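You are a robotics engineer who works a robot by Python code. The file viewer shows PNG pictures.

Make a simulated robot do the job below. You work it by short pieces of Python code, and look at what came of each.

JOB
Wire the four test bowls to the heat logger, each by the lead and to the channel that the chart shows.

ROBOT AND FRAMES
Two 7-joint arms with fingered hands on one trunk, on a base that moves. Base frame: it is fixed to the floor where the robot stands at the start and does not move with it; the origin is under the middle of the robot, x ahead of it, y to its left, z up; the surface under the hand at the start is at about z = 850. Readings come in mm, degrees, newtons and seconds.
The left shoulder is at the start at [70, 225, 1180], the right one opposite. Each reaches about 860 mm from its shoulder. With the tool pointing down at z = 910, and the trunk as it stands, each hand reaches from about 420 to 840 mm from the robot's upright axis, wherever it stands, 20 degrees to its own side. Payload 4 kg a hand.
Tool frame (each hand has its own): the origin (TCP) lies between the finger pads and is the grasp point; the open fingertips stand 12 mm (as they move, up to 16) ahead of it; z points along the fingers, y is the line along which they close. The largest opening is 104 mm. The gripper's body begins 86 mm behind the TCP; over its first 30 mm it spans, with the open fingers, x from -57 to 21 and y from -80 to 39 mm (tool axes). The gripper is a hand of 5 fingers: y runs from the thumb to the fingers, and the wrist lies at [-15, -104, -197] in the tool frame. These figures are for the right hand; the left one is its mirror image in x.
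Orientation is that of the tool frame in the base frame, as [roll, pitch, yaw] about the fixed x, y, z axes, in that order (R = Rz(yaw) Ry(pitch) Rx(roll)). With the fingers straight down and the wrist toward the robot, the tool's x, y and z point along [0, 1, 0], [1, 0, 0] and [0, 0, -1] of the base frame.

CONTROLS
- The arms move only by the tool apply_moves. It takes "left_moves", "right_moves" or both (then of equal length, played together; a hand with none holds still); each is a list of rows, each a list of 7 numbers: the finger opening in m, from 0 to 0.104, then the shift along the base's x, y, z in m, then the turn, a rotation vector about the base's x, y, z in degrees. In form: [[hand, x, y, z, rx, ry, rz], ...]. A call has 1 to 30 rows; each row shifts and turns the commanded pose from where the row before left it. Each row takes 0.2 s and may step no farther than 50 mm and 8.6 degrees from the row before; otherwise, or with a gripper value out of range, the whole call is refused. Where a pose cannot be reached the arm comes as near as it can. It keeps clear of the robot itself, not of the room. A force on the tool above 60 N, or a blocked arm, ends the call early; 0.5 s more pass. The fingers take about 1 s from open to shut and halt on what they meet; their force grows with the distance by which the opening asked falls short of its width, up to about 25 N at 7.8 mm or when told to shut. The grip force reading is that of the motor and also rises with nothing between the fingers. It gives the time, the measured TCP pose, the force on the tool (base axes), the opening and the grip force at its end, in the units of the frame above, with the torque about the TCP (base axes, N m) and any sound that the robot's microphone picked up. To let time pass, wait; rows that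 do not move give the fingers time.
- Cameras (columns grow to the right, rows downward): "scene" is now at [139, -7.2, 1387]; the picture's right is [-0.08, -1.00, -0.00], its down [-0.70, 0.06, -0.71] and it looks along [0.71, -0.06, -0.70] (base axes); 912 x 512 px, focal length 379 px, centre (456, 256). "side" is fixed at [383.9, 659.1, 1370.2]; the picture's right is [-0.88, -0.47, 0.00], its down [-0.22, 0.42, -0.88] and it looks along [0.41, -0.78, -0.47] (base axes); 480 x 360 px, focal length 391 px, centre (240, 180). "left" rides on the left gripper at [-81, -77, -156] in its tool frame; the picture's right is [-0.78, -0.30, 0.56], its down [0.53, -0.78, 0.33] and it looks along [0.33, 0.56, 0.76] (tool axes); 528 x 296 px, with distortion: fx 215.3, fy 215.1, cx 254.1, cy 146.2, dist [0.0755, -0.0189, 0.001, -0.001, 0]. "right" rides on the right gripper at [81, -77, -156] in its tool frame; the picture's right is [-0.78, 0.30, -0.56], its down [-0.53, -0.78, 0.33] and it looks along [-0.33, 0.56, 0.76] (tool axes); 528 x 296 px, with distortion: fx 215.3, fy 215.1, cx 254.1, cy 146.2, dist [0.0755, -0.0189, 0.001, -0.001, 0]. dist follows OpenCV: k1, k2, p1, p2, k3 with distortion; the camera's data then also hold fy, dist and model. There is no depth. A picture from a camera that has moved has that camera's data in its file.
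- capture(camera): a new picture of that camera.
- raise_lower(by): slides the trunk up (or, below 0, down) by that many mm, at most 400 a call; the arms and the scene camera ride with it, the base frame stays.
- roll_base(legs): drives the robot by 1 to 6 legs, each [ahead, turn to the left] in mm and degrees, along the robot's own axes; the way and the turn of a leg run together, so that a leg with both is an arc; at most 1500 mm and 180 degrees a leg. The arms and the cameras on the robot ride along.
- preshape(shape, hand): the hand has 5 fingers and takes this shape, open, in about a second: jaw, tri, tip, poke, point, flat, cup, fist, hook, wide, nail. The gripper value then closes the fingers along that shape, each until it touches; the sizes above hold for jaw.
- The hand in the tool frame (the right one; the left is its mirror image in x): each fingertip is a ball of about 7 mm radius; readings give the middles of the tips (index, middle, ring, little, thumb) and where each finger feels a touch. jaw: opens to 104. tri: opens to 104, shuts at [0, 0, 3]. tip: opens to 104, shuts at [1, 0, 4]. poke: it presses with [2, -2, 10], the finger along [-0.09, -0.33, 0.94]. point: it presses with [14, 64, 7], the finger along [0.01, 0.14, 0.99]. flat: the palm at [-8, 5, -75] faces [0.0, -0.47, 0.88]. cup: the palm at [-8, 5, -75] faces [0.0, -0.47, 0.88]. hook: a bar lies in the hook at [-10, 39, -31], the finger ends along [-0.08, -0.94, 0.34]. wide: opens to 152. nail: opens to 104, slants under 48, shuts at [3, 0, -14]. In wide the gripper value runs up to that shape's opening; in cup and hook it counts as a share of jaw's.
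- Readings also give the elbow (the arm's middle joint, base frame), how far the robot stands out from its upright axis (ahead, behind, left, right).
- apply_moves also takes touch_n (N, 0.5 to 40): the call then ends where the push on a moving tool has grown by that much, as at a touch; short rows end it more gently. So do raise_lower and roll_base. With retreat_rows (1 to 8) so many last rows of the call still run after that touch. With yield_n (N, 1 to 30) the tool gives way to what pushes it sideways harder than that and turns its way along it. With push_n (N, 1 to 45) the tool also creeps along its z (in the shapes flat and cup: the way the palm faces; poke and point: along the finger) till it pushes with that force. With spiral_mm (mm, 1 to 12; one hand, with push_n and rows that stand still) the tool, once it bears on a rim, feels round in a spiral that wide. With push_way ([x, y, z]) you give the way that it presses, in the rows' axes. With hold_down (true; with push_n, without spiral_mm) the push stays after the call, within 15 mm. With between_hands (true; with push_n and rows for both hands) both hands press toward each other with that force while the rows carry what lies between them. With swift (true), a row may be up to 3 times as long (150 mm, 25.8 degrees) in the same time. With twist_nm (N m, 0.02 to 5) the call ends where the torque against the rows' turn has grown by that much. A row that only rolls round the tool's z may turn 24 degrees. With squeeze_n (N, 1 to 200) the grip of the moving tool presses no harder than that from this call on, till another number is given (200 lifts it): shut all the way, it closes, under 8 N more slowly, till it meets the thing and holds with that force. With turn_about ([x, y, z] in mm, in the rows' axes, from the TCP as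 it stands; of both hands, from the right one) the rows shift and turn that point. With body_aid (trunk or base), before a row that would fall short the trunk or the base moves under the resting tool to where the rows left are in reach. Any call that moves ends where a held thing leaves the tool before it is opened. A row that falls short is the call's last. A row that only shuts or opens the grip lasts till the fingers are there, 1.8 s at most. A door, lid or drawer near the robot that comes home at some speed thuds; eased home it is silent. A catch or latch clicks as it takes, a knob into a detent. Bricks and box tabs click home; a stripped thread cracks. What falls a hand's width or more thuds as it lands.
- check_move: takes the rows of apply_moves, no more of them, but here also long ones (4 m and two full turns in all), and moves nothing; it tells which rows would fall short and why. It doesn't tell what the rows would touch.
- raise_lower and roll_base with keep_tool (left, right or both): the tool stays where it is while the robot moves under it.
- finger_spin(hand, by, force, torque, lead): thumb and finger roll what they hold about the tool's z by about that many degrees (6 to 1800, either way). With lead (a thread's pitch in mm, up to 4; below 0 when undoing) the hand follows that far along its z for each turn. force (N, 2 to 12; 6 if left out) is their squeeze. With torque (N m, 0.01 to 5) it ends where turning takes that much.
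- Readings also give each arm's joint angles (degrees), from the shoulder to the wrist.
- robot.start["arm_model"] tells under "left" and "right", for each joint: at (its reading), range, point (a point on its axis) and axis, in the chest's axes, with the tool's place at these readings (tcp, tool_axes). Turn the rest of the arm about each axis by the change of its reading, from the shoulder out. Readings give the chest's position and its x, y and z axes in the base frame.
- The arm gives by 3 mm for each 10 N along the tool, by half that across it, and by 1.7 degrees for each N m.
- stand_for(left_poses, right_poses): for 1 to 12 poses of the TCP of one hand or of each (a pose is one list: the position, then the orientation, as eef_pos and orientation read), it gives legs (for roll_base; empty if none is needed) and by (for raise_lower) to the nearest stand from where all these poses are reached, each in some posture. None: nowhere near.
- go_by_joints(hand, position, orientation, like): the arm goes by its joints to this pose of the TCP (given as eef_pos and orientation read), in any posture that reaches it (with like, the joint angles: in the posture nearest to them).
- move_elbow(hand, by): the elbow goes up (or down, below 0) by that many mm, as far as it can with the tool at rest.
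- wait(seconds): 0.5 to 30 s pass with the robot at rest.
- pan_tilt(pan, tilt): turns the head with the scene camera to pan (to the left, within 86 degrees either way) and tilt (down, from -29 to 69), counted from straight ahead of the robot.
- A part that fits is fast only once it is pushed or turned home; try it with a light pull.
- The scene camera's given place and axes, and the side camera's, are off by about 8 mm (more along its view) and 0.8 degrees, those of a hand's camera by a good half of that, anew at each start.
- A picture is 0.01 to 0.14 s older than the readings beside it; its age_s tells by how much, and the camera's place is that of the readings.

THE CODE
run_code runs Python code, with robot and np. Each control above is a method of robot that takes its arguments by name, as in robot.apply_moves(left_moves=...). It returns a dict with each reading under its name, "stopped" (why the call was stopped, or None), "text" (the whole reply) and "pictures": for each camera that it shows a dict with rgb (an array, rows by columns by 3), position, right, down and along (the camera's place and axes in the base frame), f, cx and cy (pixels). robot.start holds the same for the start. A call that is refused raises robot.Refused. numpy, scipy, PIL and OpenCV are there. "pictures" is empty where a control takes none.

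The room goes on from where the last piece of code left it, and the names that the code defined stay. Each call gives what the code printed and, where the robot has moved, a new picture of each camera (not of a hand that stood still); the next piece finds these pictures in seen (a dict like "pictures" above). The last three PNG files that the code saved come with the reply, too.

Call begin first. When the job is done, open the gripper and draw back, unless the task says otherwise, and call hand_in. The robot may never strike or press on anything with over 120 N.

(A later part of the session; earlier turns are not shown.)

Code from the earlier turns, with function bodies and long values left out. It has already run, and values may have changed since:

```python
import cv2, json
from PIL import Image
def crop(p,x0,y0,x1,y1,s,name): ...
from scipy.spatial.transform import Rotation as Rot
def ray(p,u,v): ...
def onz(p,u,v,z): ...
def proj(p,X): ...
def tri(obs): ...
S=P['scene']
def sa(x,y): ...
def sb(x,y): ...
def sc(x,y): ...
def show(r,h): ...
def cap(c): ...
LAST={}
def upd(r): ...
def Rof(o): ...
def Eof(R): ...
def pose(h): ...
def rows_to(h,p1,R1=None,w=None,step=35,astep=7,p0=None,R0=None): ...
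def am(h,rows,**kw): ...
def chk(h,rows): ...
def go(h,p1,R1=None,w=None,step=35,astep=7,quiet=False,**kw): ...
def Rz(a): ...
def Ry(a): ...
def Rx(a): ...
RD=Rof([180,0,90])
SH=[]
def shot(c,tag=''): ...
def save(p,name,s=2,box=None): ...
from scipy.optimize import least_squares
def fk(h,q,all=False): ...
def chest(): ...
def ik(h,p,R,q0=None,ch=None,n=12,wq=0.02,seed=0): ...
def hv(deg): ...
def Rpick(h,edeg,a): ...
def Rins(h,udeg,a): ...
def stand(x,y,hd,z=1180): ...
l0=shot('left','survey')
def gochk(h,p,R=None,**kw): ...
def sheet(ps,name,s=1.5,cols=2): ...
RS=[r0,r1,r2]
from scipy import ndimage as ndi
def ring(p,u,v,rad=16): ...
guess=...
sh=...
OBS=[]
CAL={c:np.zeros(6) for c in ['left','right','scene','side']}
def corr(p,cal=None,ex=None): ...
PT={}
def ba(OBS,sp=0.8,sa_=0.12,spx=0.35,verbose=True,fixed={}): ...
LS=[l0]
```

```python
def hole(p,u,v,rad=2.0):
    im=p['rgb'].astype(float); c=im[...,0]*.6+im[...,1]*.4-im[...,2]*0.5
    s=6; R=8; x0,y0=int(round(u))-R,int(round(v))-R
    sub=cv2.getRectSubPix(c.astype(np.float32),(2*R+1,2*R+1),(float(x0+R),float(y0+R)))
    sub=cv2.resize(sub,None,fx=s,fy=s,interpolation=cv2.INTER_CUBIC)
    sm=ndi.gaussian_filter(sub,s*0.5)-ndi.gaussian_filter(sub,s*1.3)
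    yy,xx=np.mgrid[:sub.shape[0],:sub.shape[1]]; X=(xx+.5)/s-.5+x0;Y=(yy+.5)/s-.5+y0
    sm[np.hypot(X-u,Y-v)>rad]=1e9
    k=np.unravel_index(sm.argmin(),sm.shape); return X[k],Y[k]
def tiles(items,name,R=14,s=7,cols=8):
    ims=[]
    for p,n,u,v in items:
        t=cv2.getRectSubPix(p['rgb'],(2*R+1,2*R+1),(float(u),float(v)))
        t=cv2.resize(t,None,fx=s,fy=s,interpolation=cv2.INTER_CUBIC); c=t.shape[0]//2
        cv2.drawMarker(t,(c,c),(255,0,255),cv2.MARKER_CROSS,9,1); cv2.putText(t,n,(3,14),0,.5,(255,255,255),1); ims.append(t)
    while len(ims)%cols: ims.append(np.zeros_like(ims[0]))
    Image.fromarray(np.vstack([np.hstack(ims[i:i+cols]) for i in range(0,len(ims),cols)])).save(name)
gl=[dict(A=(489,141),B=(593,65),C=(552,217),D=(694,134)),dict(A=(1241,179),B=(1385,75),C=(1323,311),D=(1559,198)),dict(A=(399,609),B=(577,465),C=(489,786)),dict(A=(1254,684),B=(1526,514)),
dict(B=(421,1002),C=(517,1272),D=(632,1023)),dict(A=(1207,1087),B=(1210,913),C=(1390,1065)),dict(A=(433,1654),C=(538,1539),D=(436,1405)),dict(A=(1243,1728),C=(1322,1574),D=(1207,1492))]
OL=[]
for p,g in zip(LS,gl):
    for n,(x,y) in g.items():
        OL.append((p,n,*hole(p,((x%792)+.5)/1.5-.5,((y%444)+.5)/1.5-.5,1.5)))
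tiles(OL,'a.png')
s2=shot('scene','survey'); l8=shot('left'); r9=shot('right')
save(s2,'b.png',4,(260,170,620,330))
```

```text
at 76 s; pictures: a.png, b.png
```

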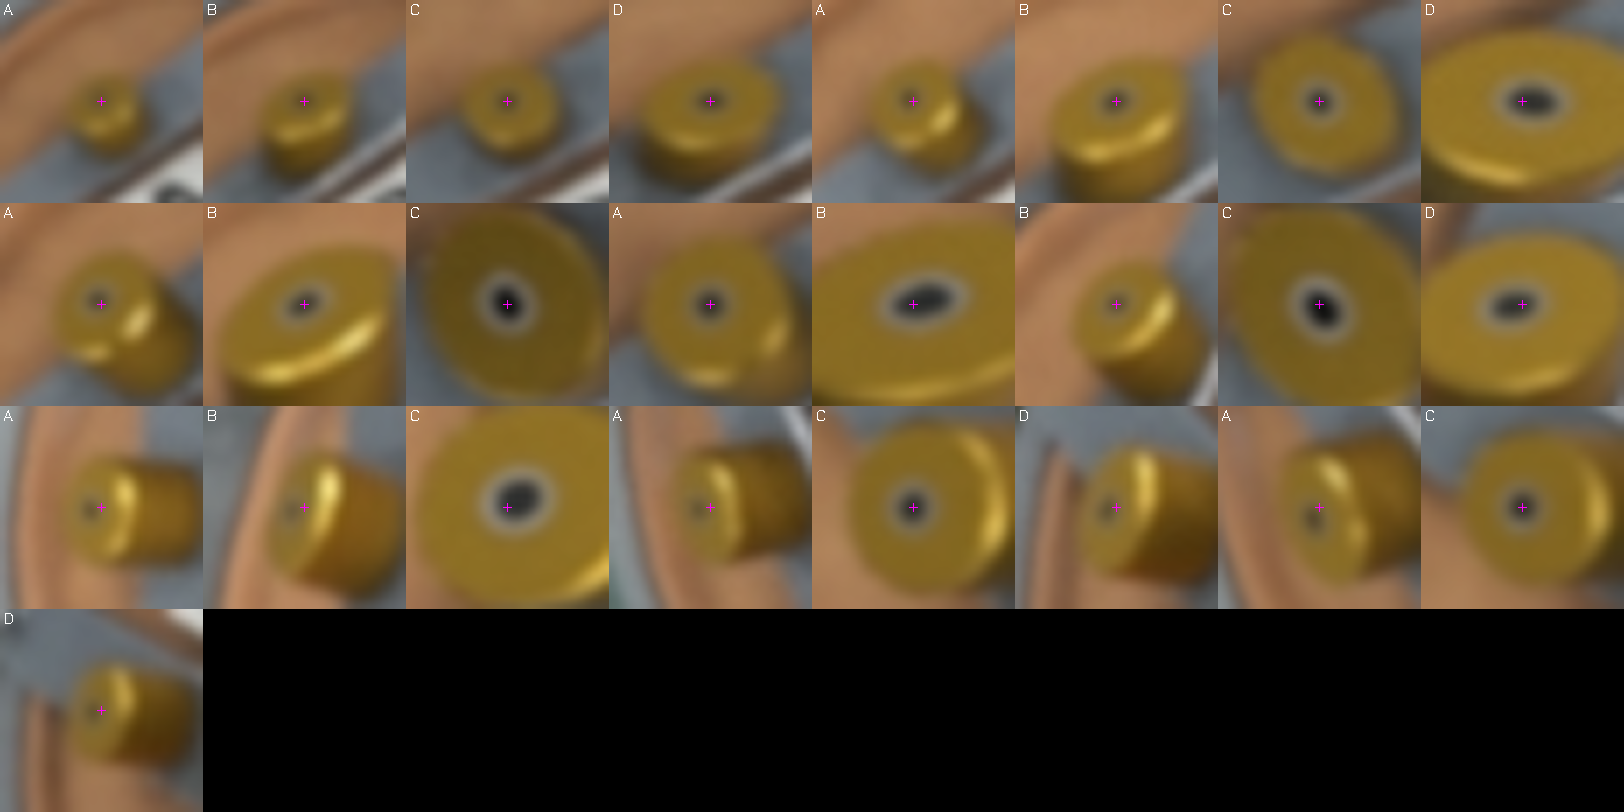

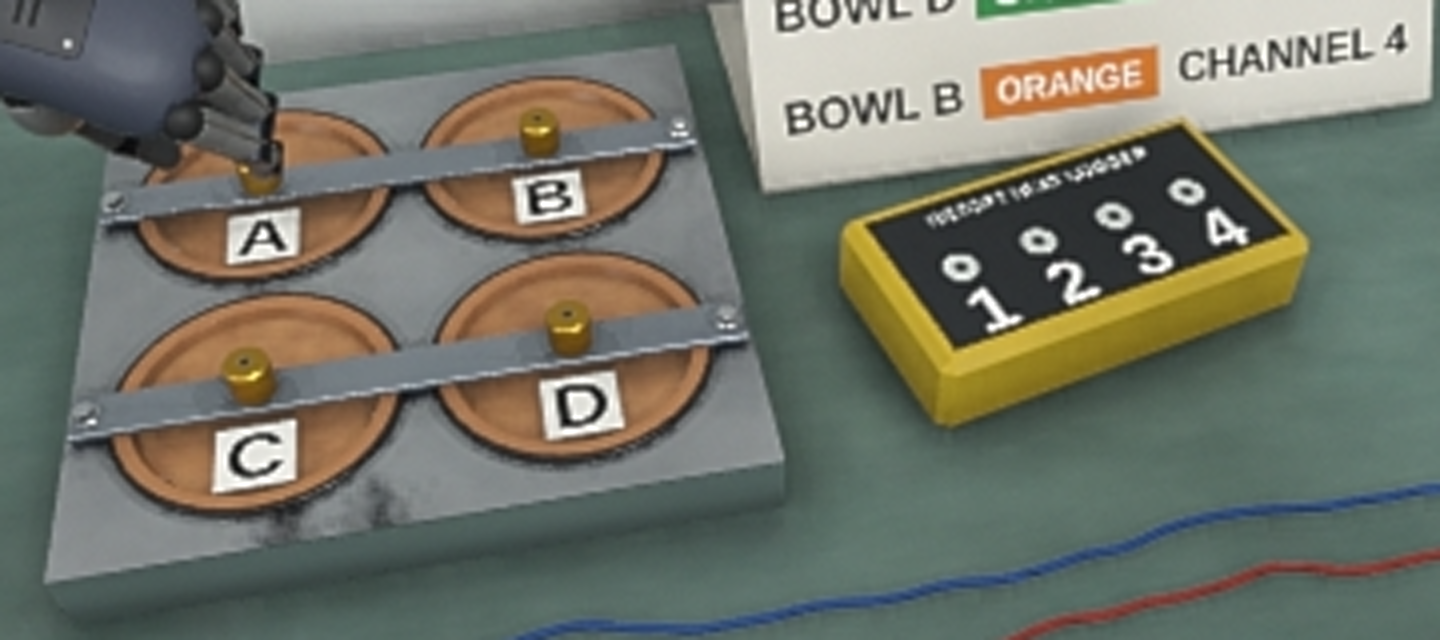

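```python
def hole2(p,u,v,X):
    im=p['rgb'].astype(np.float32); c=im[...,0]-im[...,2]
    d=abs((np.array(X)-p['position'])@p['along']); sg=max(1.0,2.6*p['f']/d)
    s=6; R=10; x0,y0=int(round(u))-R,int(round(v))-R
    sub=cv2.resize(cv2.getRectSubPix(c,(2*R+1,2*R+1),(float(x0+R),float(y0+R))),None,fx=s,fy=s,interpolation=cv2.INTER_CUBIC)
    yy,xx=np.mgrid[:sub.shape[0],:sub.shape[1]]; XX=(xx+.5)/s-.5+x0;Y=(yy+.5)/s-.5+y0
    for it in range(8):
        m=np.hypot(XX-u,Y-v)<sg*1.5+0.5
        lo=sub[m].min(); hi=np.percentile(sub[m],85); w=np.clip((lo+hi)/2-sub,0,None)*m
        u,v=(w*XX).sum()/w.sum(),(w*Y).sum()/w.sum()
    return u,v
W0={'A':[974,150,910],'B':[974,0,910],'C':[824,150,910],'D':[824,0,910]}
OL=[(p,n,*hole2(p,u,v,W0[n])) for p,n,u,v in OL]
OS=[]
def s4(x,y): return (260+(x+.5)/4-.5,170+(y+.5)/4-.5)
for n,xy in dict(B=(538,118),C=(245,362),D=(568,314)).items(): OS.append((s2,n,*hole2(s2,*s4(*xy),W0[n])))
for k,xy in enumerate([(961,267),(1039,240),(1114,215),(1186,191)]): OS.append((s2,'ch%d'%(k+1),*ring(s2,*s4(*xy),rad=9)[:2]))
for k in range(4): OS.append((r9,'ch%d'%(k+1),*ring(r9,*proj(corr(r9),PT['ch%d'%(k+1)])[0])[:2]))
S['cam']='scene'
for n,a in [('A',sa(443,133)),('B',sa(691,116)),('C',sa(424,275)),('D',sa(705,255))]: OS.append((S,n,*hole2(S,a[1],a[2],W0[n])))
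for k,xy in enumerate([(179,246),(253,231),(324,215),(394,202)]): OS.append((S,'ch%d'%(k+1),*ring(S,*sb(*xy)[1:],rad=8)[:2]))
tiles(OL+OS,'a.png',cols=9,s=6)
ALL=OBS+OL+OS
ba(ALL)
```

```text
left [ 5.17 -0.18  8.52  0.33 -0.08  0.33] +- [1.7  0.93 1.9  0.21 0.23 0.24]
right [-0.95  5.76 -9.42 -0.08 -0.07  0.08] +- [1.74 1.53 2.04 0.3  0.24 0.29]
scene [ -3.71 -11.67  -2.08  -0.05   1.24   0.08] +- [5.   4.89 3.01 0.35 0.35 0.25]
A [980.93 144.28 912.56] +- [1.06 0.82 2.23]
B [984.23  -8.2  911.32] +- [1.42 0.88 2.14]
C [828.76 141.04 911.7 ] +- [0.79 0.84 2.11]
D [831.21 -10.49 913.5 ] +- [1.07 0.95 1.89]
ch1 [ 842.65 -211.3   899.15] +- [0.9  0.69 1.6 ]
ch2 [ 854.17 -256.41  899.16] +- [0.83 0.64 1.64]
ch3 [ 865.67 -301.36  899.21] +- [0.84 0.66 1.69]
ch4 [ 877.12 -346.37  899.26] +- [0.92 0.76 1.75]
0 right E [ 0.19  0.13 -0.04 -0.02  0.03 -0.01] maxres 0.11 ch4
1 right E [-0.52  0.12 -0.07 -0.01 -0.06 -0.01] maxres 0.08 ch3
2 right E [-0.02 -0.48  0.37  0.04  0.01  0.02] maxres 0.13 ch3
3 right E [ 0.52  0.03  0.04 -0.    0.06  0.  ] maxres 0.08 ch1
4 right E [-0.02  0.88 -0.4  -0.1  -0.   -0.02] maxres 0.10 ch1
5 right E [ 0.31 -0.02  0.03  0.    0.04 -0.01] maxres 0.11 ch3
6 right E [-0.28  0.4   0.11 -0.04 -0.03 -0.01] maxres 0.11 ch1
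7 right E [-0.28 -0.32 -0.11  0.04 -0.04  0.01] maxres 0.07 ch1
8 right E [ 0.25 -0.33  0.25  0.04  0.03  0.01] maxres 0.10 ch4
9 left E [-0.49  0.03  0.03  0.   -0.07 -0.02] maxres 0.20 C
10 left E [-0.28  0.11 -0.08 -0.   -0.05 -0.01] maxres 0.17 A
11 left E [-0.08  0.1   0.01 -0.03 -0.04 -0.03] maxres 0.23 A
12 left E [-0.26  0.17  0.12 -0.01 -0.03  0.02] maxres 0.07 A
13 left E [ 0.4  -0.56 -0.13  0.03  0.07 -0.  ] maxres 0.18 B
14 left E [ 0.81 -0.59 -0.36  0.04  0.08  0.02] maxres 0.16 B
15 left E [-0.86  0.23 -0.48  0.08 -0.08 -0.07] maxres 0.59 D
16 left E [ 0.87  0.46  1.18 -0.13  0.13  0.12] maxres 7.37 D
17 scene E [ 0.11  0.09 -0.03 -0.    0.02  0.01] maxres 0.31 B
18 right E [-0.18 -0.27 -0.26  0.05 -0.05  0.01] maxres 0.08 ch1
19 scene E [-0.14 -0.19  0.01  0.   -0.   -0.01] maxres 2.77 A
at 76 s; pictures: a.png
```

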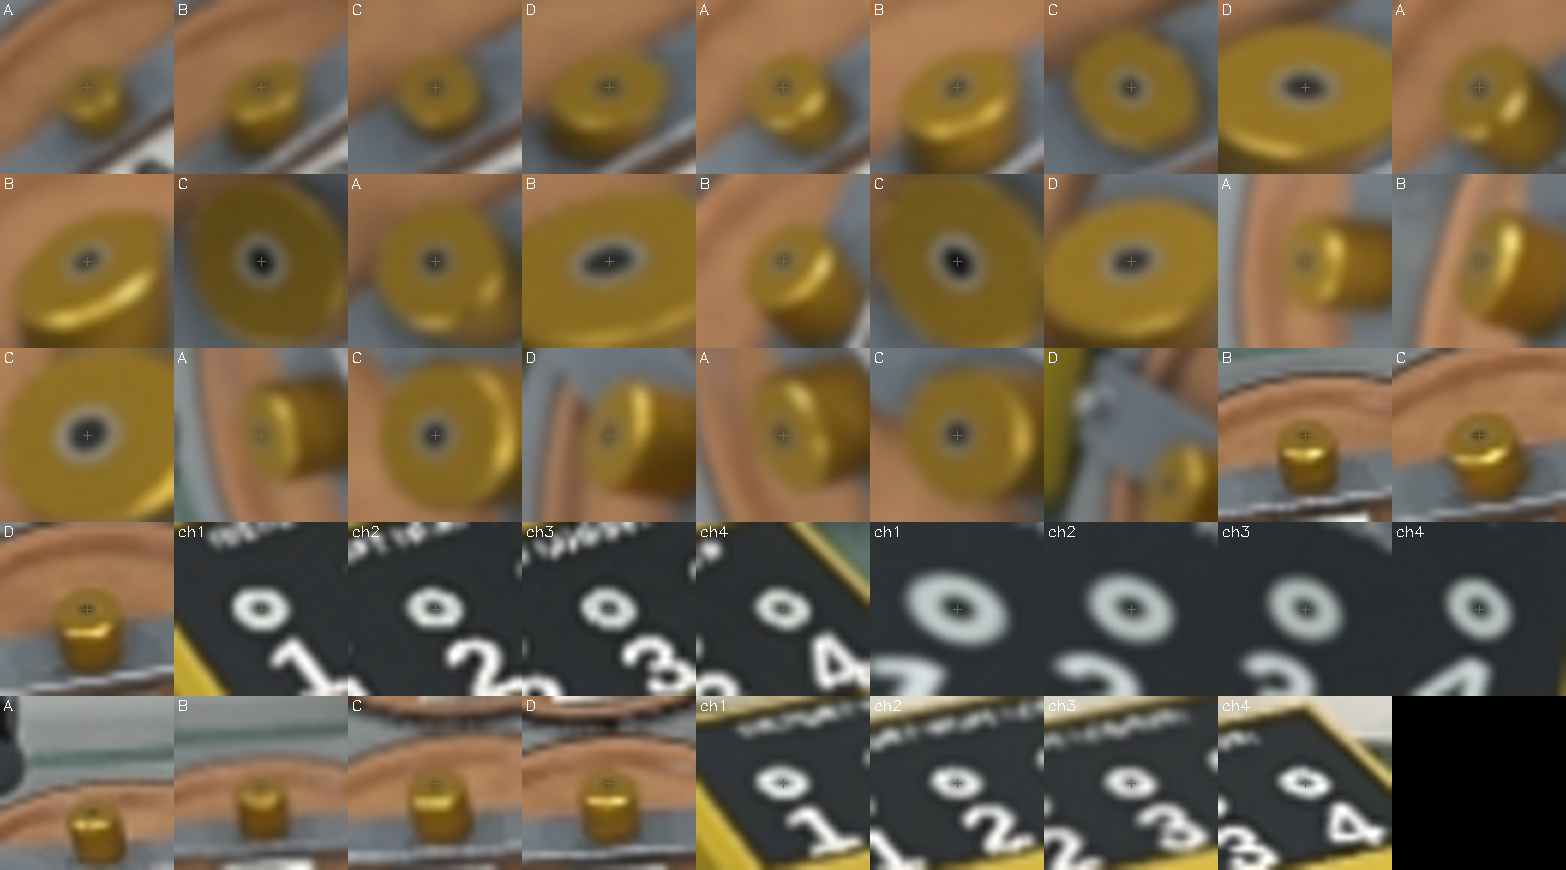

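```python
ALL=[o for o in ALL if not ((o[0] is LS[7] and o[1]=='D') or (o[0] is S and o[1] in 'AB'))]
ba(ALL,verbose=False); print(PT)
def toolcam(h):
    s=1 if h=='right' else -1
    ps=[p for p in SH if p['cam']==h]
    M=np.mean([p['tR'].T@np.c_[p['right'],p['down'],p['along']] for p in ps],0)
    q=dict(ps[0]); q['position']=np.array([81.*s,-77,-156]); q['right'],q['down'],q['along']=M.T
    print(h,np.mean([p['tR'].T@(p['position']-p['tp']) for p in ps],0))
    return corr(q)
def over(p,q,pts,name,box,s=8,rad=7):
    x0,y0,x1,y1=box
    im=cv2.resize(p['rgb'][y0:y1,x0:x1],None,fx=s,fy=s,interpolation=cv2.INTER_CUBIC)
    for X in pts:
        u,v=proj(q,X)[0]; d=np.linalg.norm(np.array(X)-q['position'])
        c=(int((u-x0+.5)*s),int((v-y0+.5)*s))
        cv2.drawMarker(im,c,(255,0,255),cv2.MARKER_CROSS,9,1)
        if rad: cv2.circle(im,c,int(rad*q['f']/d*s),(255,0,255),1)
    if name: Image.fromarray(im).save(name)
    return im
a=over(r9,toolcam('right'),r9['last']['right_fingertips'],None,(220,120,310,230))
b=over(l8,toolcam('left'),l8['last']['left_fingertips'],None,(195,125,285,235))
Image.fromarray(np.hstack([a,b])).save('a.png')
print(r9['last']['right_fingertips'],l8['last']['left_fingertips'])
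```

```text
left [ 4.07  0.36  6.96  0.41 -0.18  0.19] +- [1.68 0.91 1.87 0.21 0.22 0.24]
right [-1.48  5.72 -8.21 -0.13 -0.11  0.19] +- [1.74 1.53 2.04 0.3  0.24 0.29]
scene [ 5.76 -2.27 -3.3   0.63  0.5   0.46] +- [5.39 4.9  3.03 0.35 0.38 0.24]
{'ch1': array([ 842.95, -211.24,  898.49]), 'ch2': array([ 854.38, -256.27,  898.42]), 'ch3': array([ 865.8 , -301.15,  898.38]), 'ch4': array([ 877.18, -346.07,  898.33]), 'A': array([980.32, 144.73, 914.79]), 'B': array([983.46,  -7.08, 914.45]), 'C': array([828.28, 141.45, 914.19]), 'D': array([831.55, -10.48, 914.16])}
right [  80.15  -77.15 -155.12]
left [ -80.78  -77.57 -156.09]
[[0.4, 21.7, 4.7], [-9.1, -3.8, -46.9], [-24.6, -7.3, -54.9], [-37.0, -8.0, -61.8], [0.2, -22.5, 3.0]] [[-0.5, 23.4, 3.9], [9.2, -5.4, -47.2], [24.9, -8.7, -55.8], [37.2, -7.6, -60.9], [-0.4, -23.1, 3.2]]
at 76 s; pictures: a.png
```

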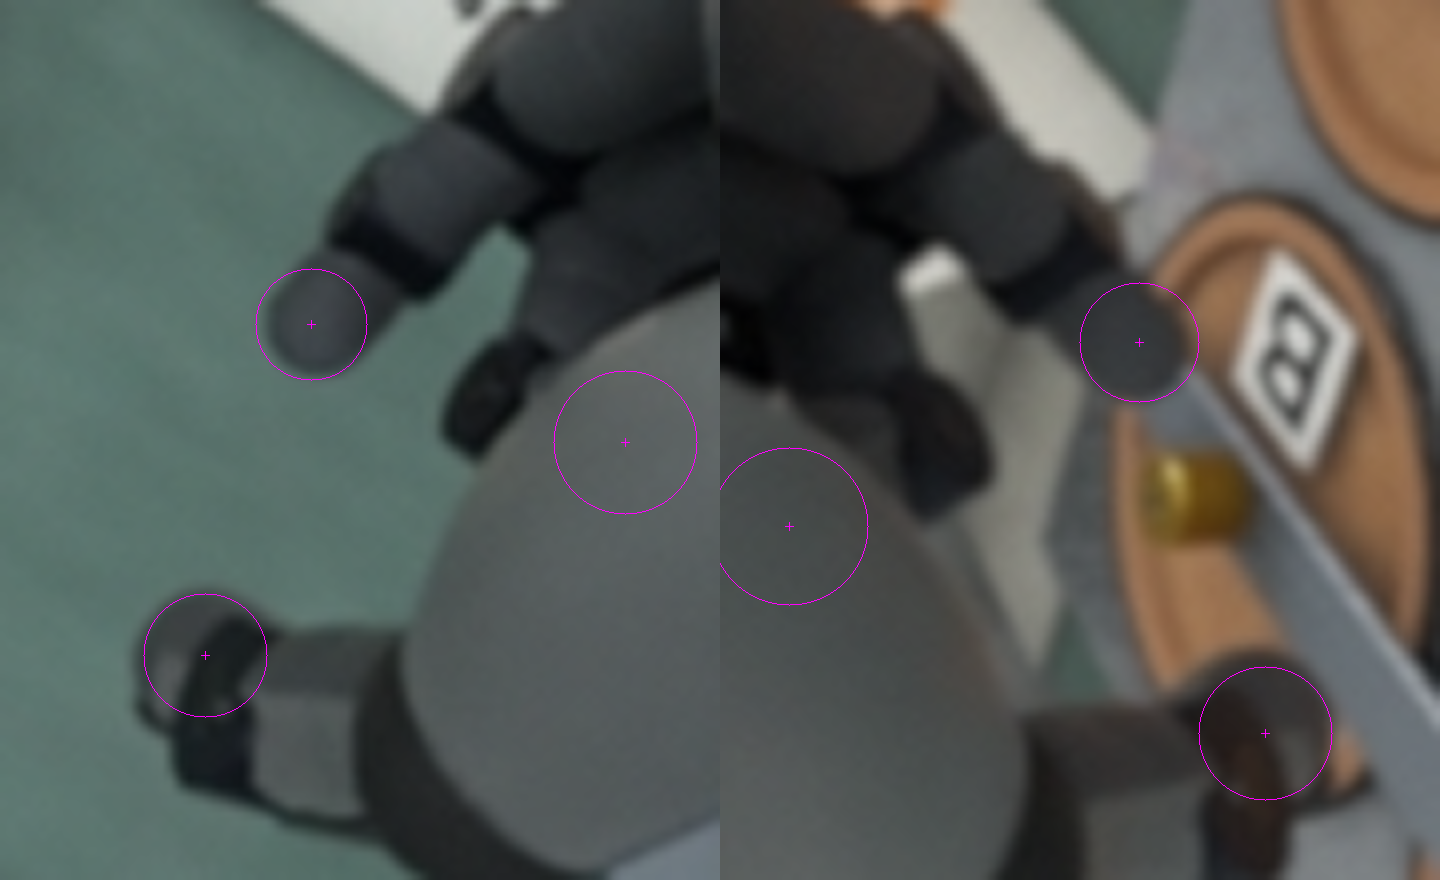

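```python
go('left',[800,300,1080],RD)
go('left',[720,420,1050],RD)
TC={h:toolcam(h) for h in('left','right')}
ra=shot('scene')
gochk('right',[680,-100,1040],Rpick('right',90,15)); print(LAST['right_elbow'])
gochk('right',[670,130,980],Rpick('right',90,35)); print(LAST['right_elbow'])
rb=shot('right'); save(rb,'a.png',3)
```

```text
left at [ 801.1  299.5 1080.2] err 1.2 mm 0.3 deg F [0.3, -0.3, 0.3] w 31.3 J [84.7, 57.3, -76.5, 96.8, 64.3, -70.4, 41.4]
left at [ 721.1  420.9 1049.6] err 1.5 mm 0.2 deg F [-0.6, -0.1, -0.4] w 31.3 J [77.2, 79.7, -74.5, 104.7, 71.8, -60.2, 28.6]
left [ -80.78  -77.57 -156.09]
right [  80.15  -77.15 -155.12]
right at [ 676.7 -100.9 1039.7] err 3.4 mm 0.2 deg F [-0.2, 1.2, -0.1] w 32.1 J [69.6, 47.2, -69.4, 125.7, 49.2, -79.7, 79.7]
[477.9, -454.0, 1166.0]
right at [672.3 130.4 981.9] err 3.0 mm 0.1 deg F [0.2, -1.0, -0.2] w 32.1 J [57.5, 15.8, -75.0, 109.0, 24.7, -70.7, 99.5]
[527.7, -295.7, 1066.7]
at 86 s; pictures: scene, right, left, side, a.png
```

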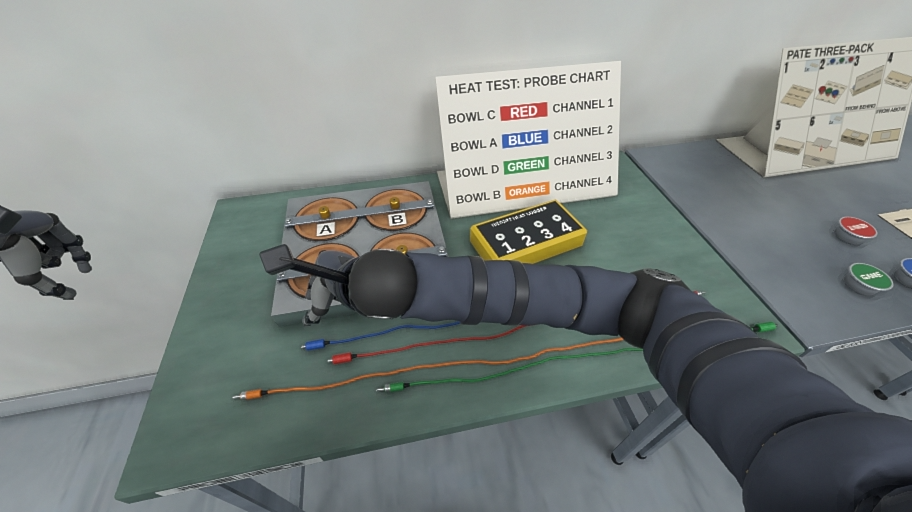

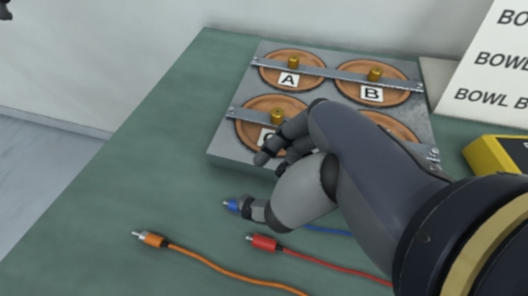

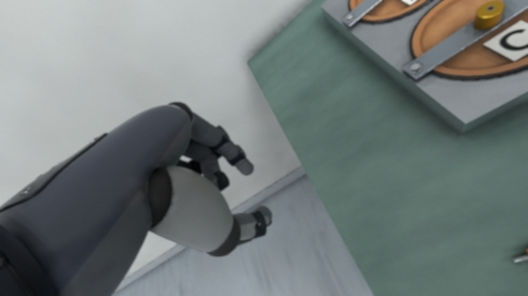

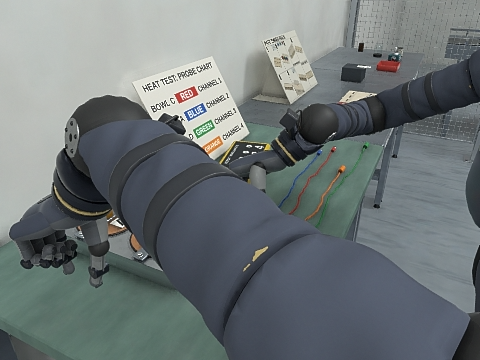

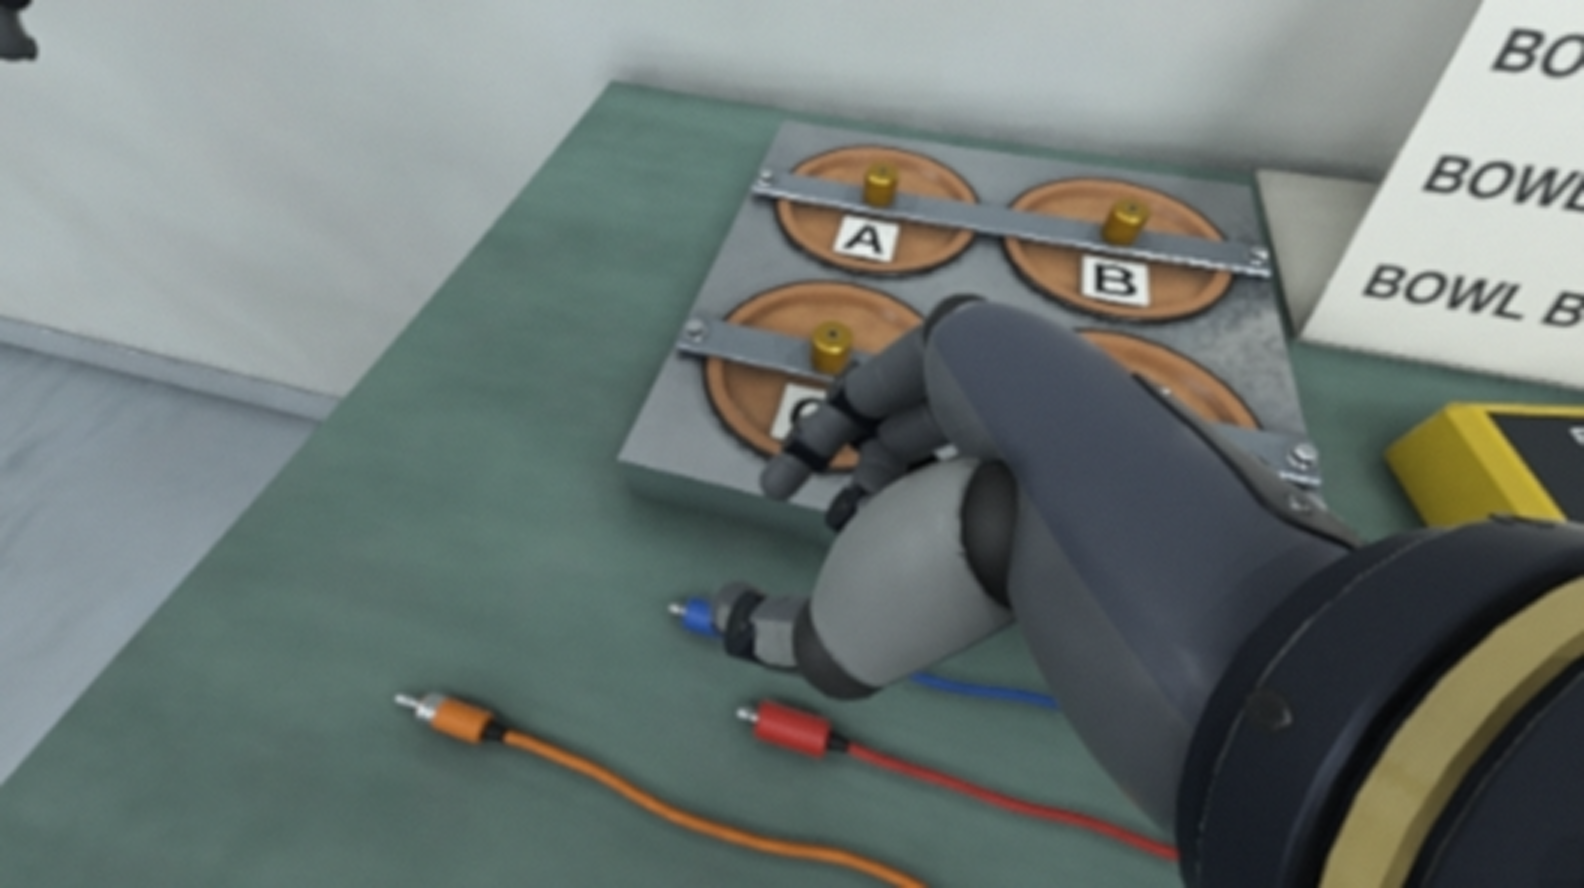

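```python
gochk('right',[680,70,930],Rpick('right',90,35)); upd(robot.wait(seconds=0.5)); rc=shot('right'); print(LAST['right_elbow'])
gochk('right',[680,90,920],Rpick('right',90,10)); upd(robot.wait(seconds=0.5)); rd=shot('right')
gochk('right',[660,170,915],Rpick('right',90,10)); upd(robot.wait(seconds=0.5)); re_=shot('right')
sheet([rc,rd,re_],'a.png',s=2,cols=1)
```

```text
right at [678.5  70.6 928.3] err 2.3 mm 0.1 deg F [0.4, -0.9, 0.0] w 32.1 J [51.8, 26.4, -76.1, 110.5, 22.2, -60.5, 97.2]
[492.3, -356.6, 1053.8]
right at [681.4  89.5 922.4] err 2.8 mm 0.3 deg F [0.5, -0.2, 0.2] w 32.1 J [62.3, 11.0, -83.0, 101.1, 26.8, -85.0, 90.2]
right at [660.4 169.3 914.9] err 0.8 mm 0.1 deg F [0.7, -0.7, 0.5] w 32.1 J [61.6, -2.7, -85.1, 90.5, 24.4, -87.0, 93.1]
at 92 s; pictures: scene, right, side, a.png
```

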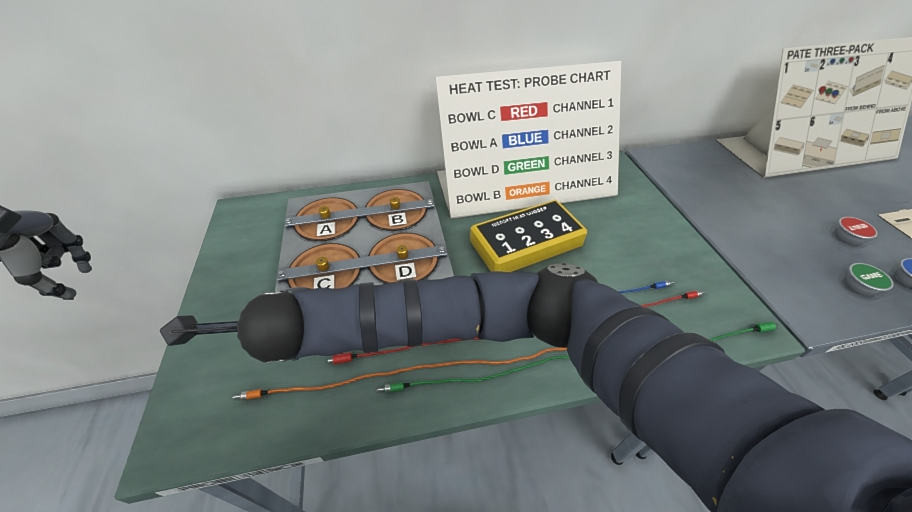

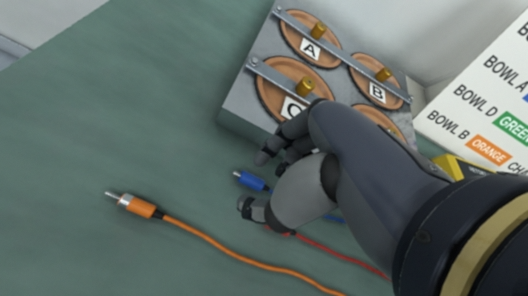

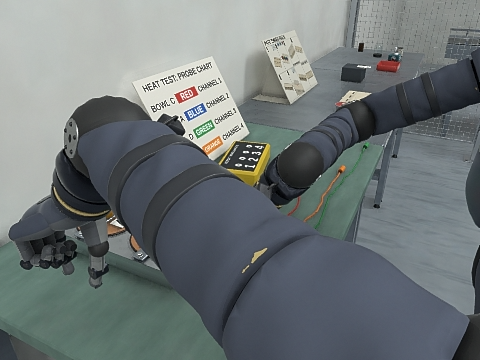

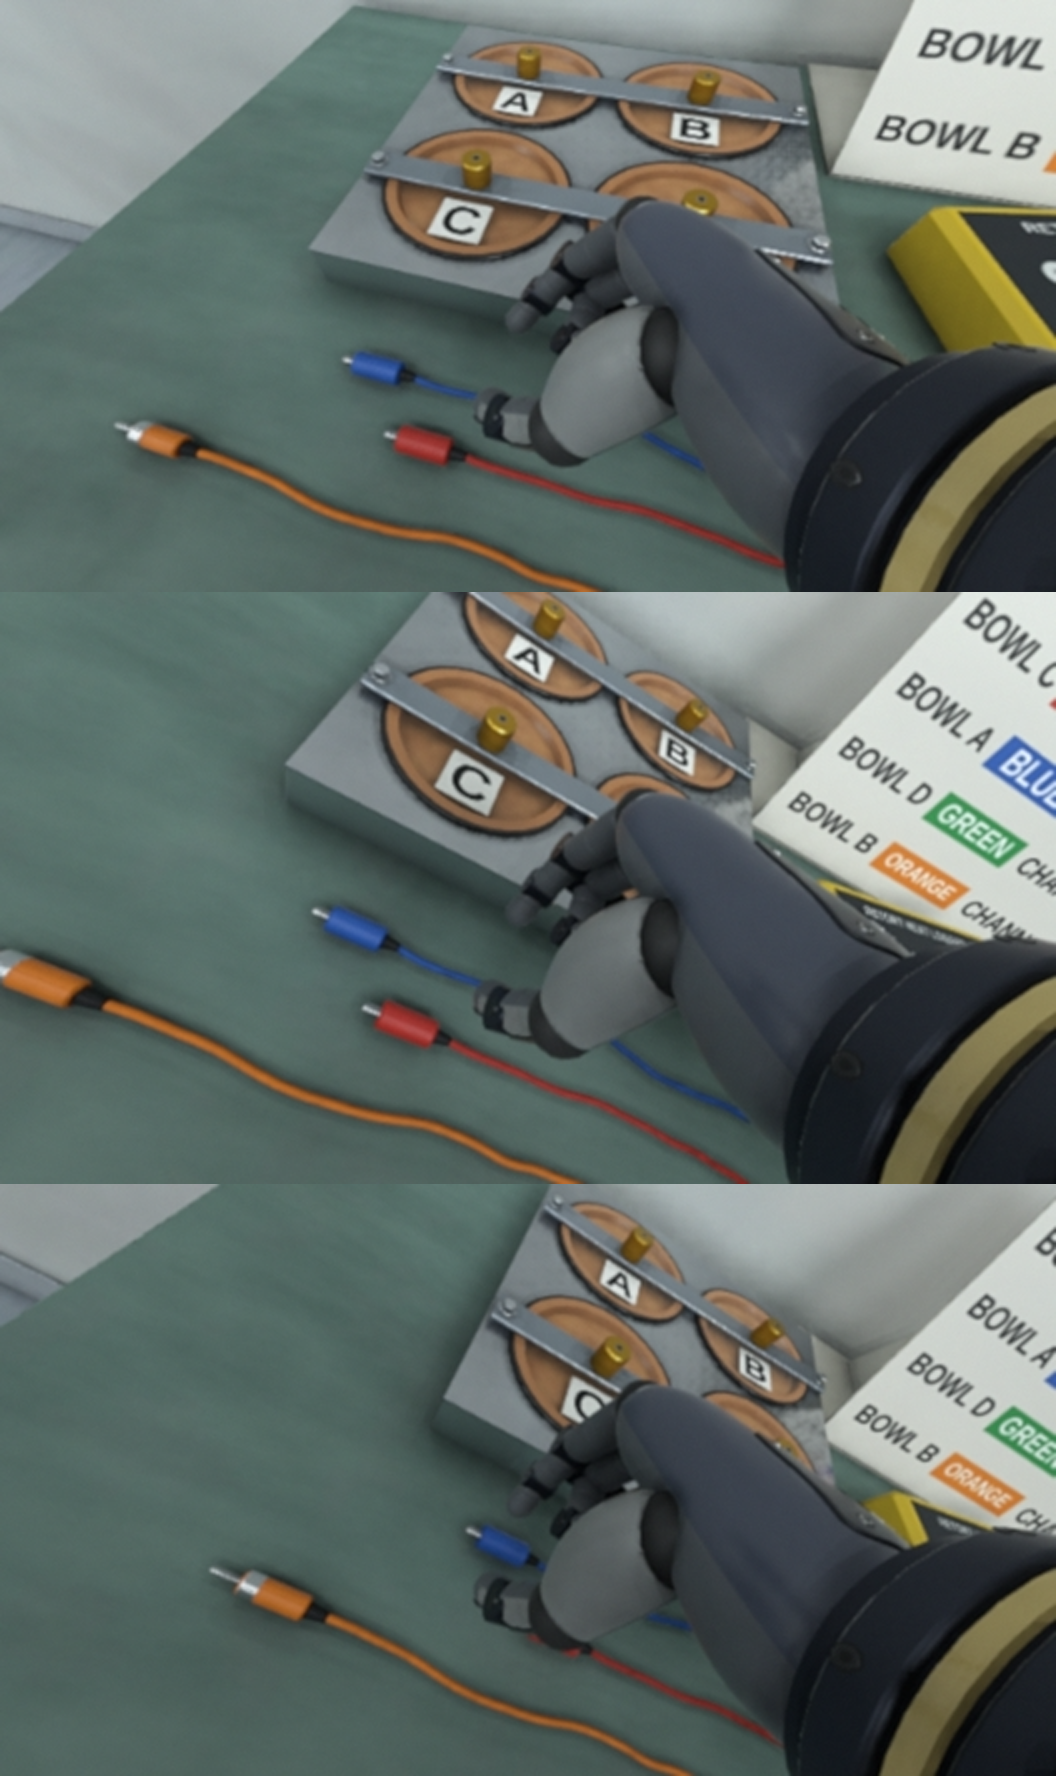

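```python
def g2(p,x,y): return (corr(p),(x+.5)/2-.5,((y%592)+.5)/2-.5)
def g3(p,x,y): return (corr(p),(x+.5)/3-.5,(y+.5)/3-.5)
for n,ob in [('blue tip',[g2(rc,343,360),g2(rd,314,911),g2(re_,468,1531),g3(rb,670,608)]),('blue tail',[g2(rc,415,378),g2(rd,399,947)]),
 ('red tip',[g2(rc,385,435),g2(rd,364,1009),g3(rb,738,712)]),('red tail',[g2(rc,466,457),g2(rd,450,1042),g3(rb,848,745)]),
 ('or tip',[g2(rc,116,426),g2(re_,211,1571),g3(rb,397,699)]),('or tail',[g2(rc,196,452),g2(rd,104,1003),g2(re_,327,1617),g3(rb,503,735)]),
 ('trayFL top',[g2(rc,311,248),g2(rd,286,765),g3(rb,618,458)]),('trayFL bot',[g2(rc,326,281),g2(rd,287,803)])]:
    print(n,*tri(ob))
def ortho(p,c,z,hw=(40,40),s=8,name=None,grid=10):
    q=corr(p); xs=c[0]+hw[0]-(np.arange(int(2*hw[0]*s))+.5)/s; ys=c[1]+hw[1]-(np.arange(int(2*hw[1]*s))+.5)/s
    X,Y=np.meshgrid(xs,ys,indexing='ij'); uv=proj(q,np.c_[X.ravel(),Y.ravel(),np.full(X.size,z)]).astype(np.float32)
    im=cv2.remap(p['rgb'],uv[:,0].reshape(X.shape),uv[:,1].reshape(X.shape),cv2.INTER_CUBIC)
    for gx in np.arange(np.ceil((c[0]-hw[0])/grid)*grid,c[0]+hw[0],grid):
        r_=int((c[0]+hw[0]-gx)*s); cv2.putText(im,'%d'%gx,(0,r_+4),0,.4,(255,255,255),1)
        for gy in np.arange(np.ceil((c[1]-hw[1])/grid)*grid,c[1]+hw[1],grid):
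            c_=int((c[1]+hw[1]-gy)*s); cv2.drawMarker(im,(c_,r_),(255,255,255),cv2.MARKER_CROSS,5,1); cv2.putText(im,'%d'%gy,(c_-14,10),0,.4,(255,255,255),1)
    if name: Image.fromarray(im).save(name)
    return im
ims=[np.hstack([ortho(p,c,858,(22,45)) for p in ps]) for c,ps in [((680,155),[rd,re_]),((647,110),[rd,s2]),((610,245),[re_,s2])]]
Image.fromarray(np.vstack(ims)).save('a.png')
```

```text
blue tip [681.32 179.35 859.78] [1.3, 0.3, 0.9, 0.4]
blue tail [683.39 132.07 857.12] [0.6, 0.6]
red tip [647.01 133.76 857.26] [0.8, 0.3, 0.9]
red tail [648.81  85.46 857.35] [0.7, 0.0, 0.7]
or tip [611.31 277.85 856.88] [1.0, 1.1, 0.3]
or tail [610.98 225.27 859.71] [1.2, 0.3, 1.0, 0.6]
trayFL top [740.88 229.49 881.21] [0.2, 0.5, 0.4]
trayFL bot [736.39 226.67 851.91] [0.5, 0.5]
at 92 s; pictures: a.png
```

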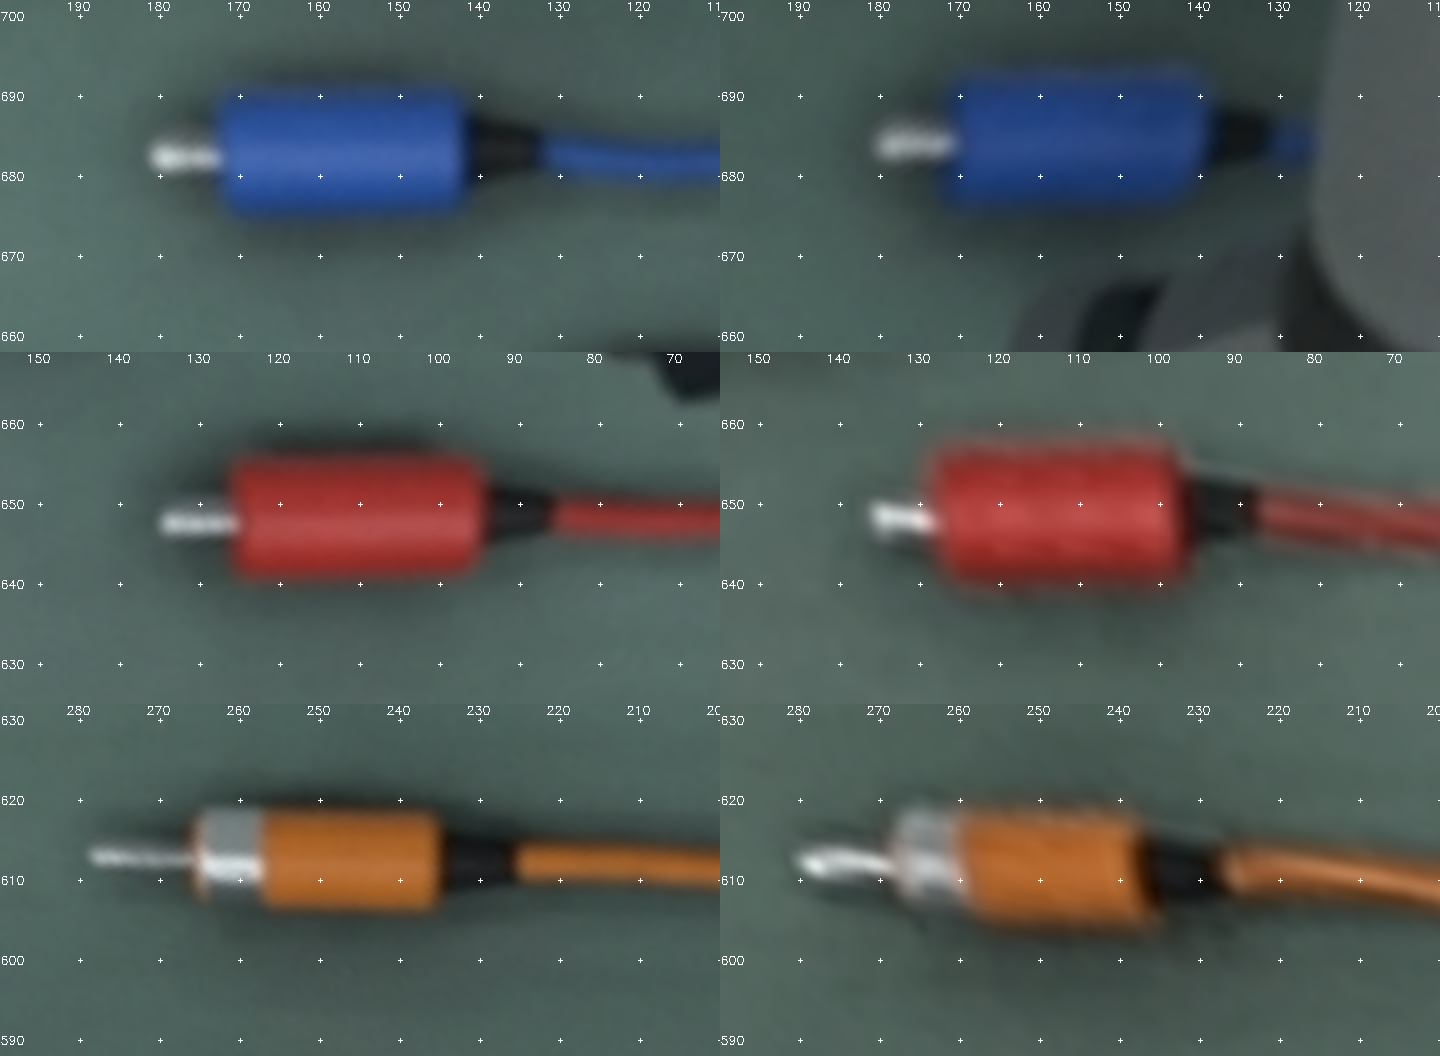

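```python
PIN=np.array([0.3,0,3.5])
def tcp_for(X,R,off=PIN): return np.array(X,float)-R@off
Rp=Rpick('right',91,40)
G=np.array([682.5,157.5,858])
go('right',tcp_for(G+[0,-10,60],Rp),Rp)
go('right',tcp_for(G+[0,0,22],Rp),Rp,step=15)
upd(robot.wait(seconds=0.5)); print(LAST['right_elbow'],pose('right')[0]+pose('right')[1]@PIN)
p=shot('right'); save(p,'a.png',6,(190,110,350,250)); ortho(p,G,858,(30,45),name='b.png')
```

```text
right at [681.2 144.7 918.5] err 2.4 mm 0.6 deg F [1.1, -0.2, -1.0] w 32.1 J [51.3, 15.9, -78.2, 100.9, 17.8, -56.1, 100.8]
right at [682.2 155.7 883.5] err 1.3 mm 0.3 deg F [-0.6, 0.1, 0.4] w 32.1 J [48.7, 13.9, -79.9, 95.6, 14.2, -51.8, 102.6]
[497.6, -281.2, 1024.9] [682.35 158.49 880.72]
at 95 s; pictures: scene, right, side, a.png, b.png
```

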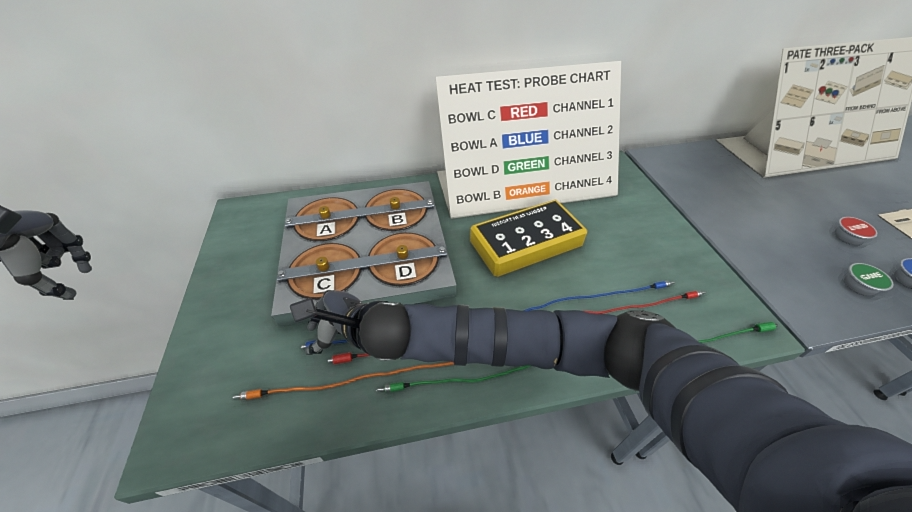

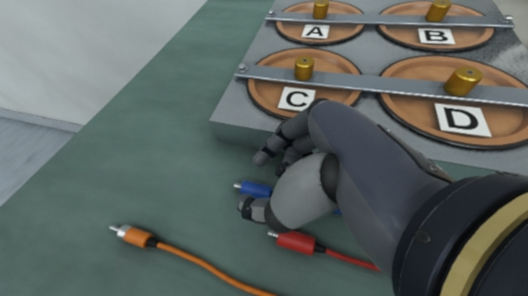

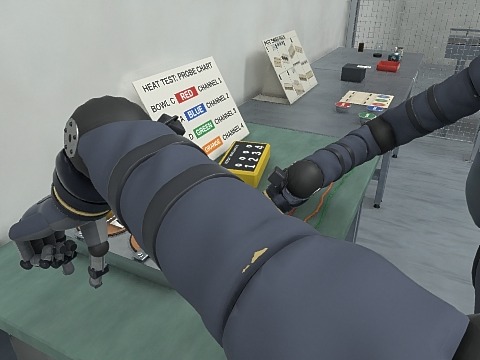

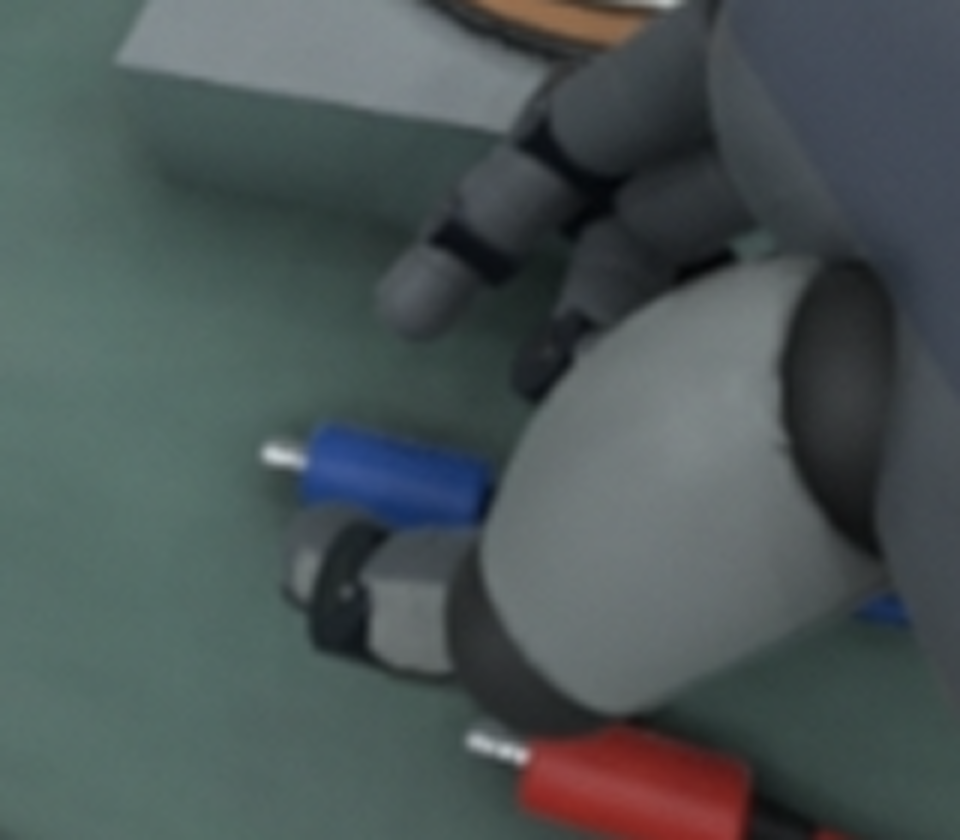

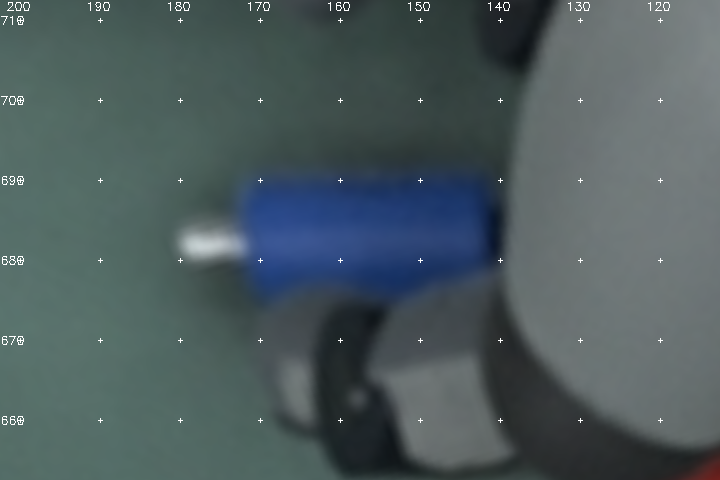

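```python
def info(r,h):
    print('\n'.join(l for l in r['text'].split('\n') if not l.startswith(('left' if h=='right' else 'right')) and not any(k in l for k in ['chest','head pan','stands out','trunk travel','robot x','joint angles','_shape','joints allow'])))
r=am('right',[[0.028,0,0,-0.005,0,0,0]]*2+[[0.028,0,0,-0.002,0,0,0]]*9,touch_n=2.5)
info(r,'right'); print(pose('right')[0]+pose('right')[1]@PIN)
p=shot('right'); save(p,'a.png',6,(190,110,350,250))
```

```text
STOP stopped in row 10 (right hand): the force on the tool changed by as much as was asked; the commanded pose now lies on the row's line, as far along as the tool got
time_s: 97.2
right_eef_pos: [682.9, 154.9, 862.5]
right_orientation: [-179.8, -40.2, 90.8]
right_ft_force: [0.3, -0.1, 0.6]
right_moment: [0.01, 0.05, 0.01]
right_gripper_width: 29.2
right_grasp_force: 0.1
right_fingertips: [[0.0, 20.6, 4.4], [-8.4, -4.3, -46.8], [-24.6, -7.3, -54.9], [-35.7, -8.0, -62.3], [1.4, -21.4, 3.0]]
right_touch: [-, -, -, -, [-4.6, -24.0, 12.1]]
right_elbow: [490.2, -285.2, 1015.1]
stopped in row 10 (right hand): the force on the tool changed by as much as was asked; the commanded pose now lies on the row's line, as far along as the tool got
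[682.85 157.39 860.02]
at 97 s; pictures: scene, right, side, a.png
```

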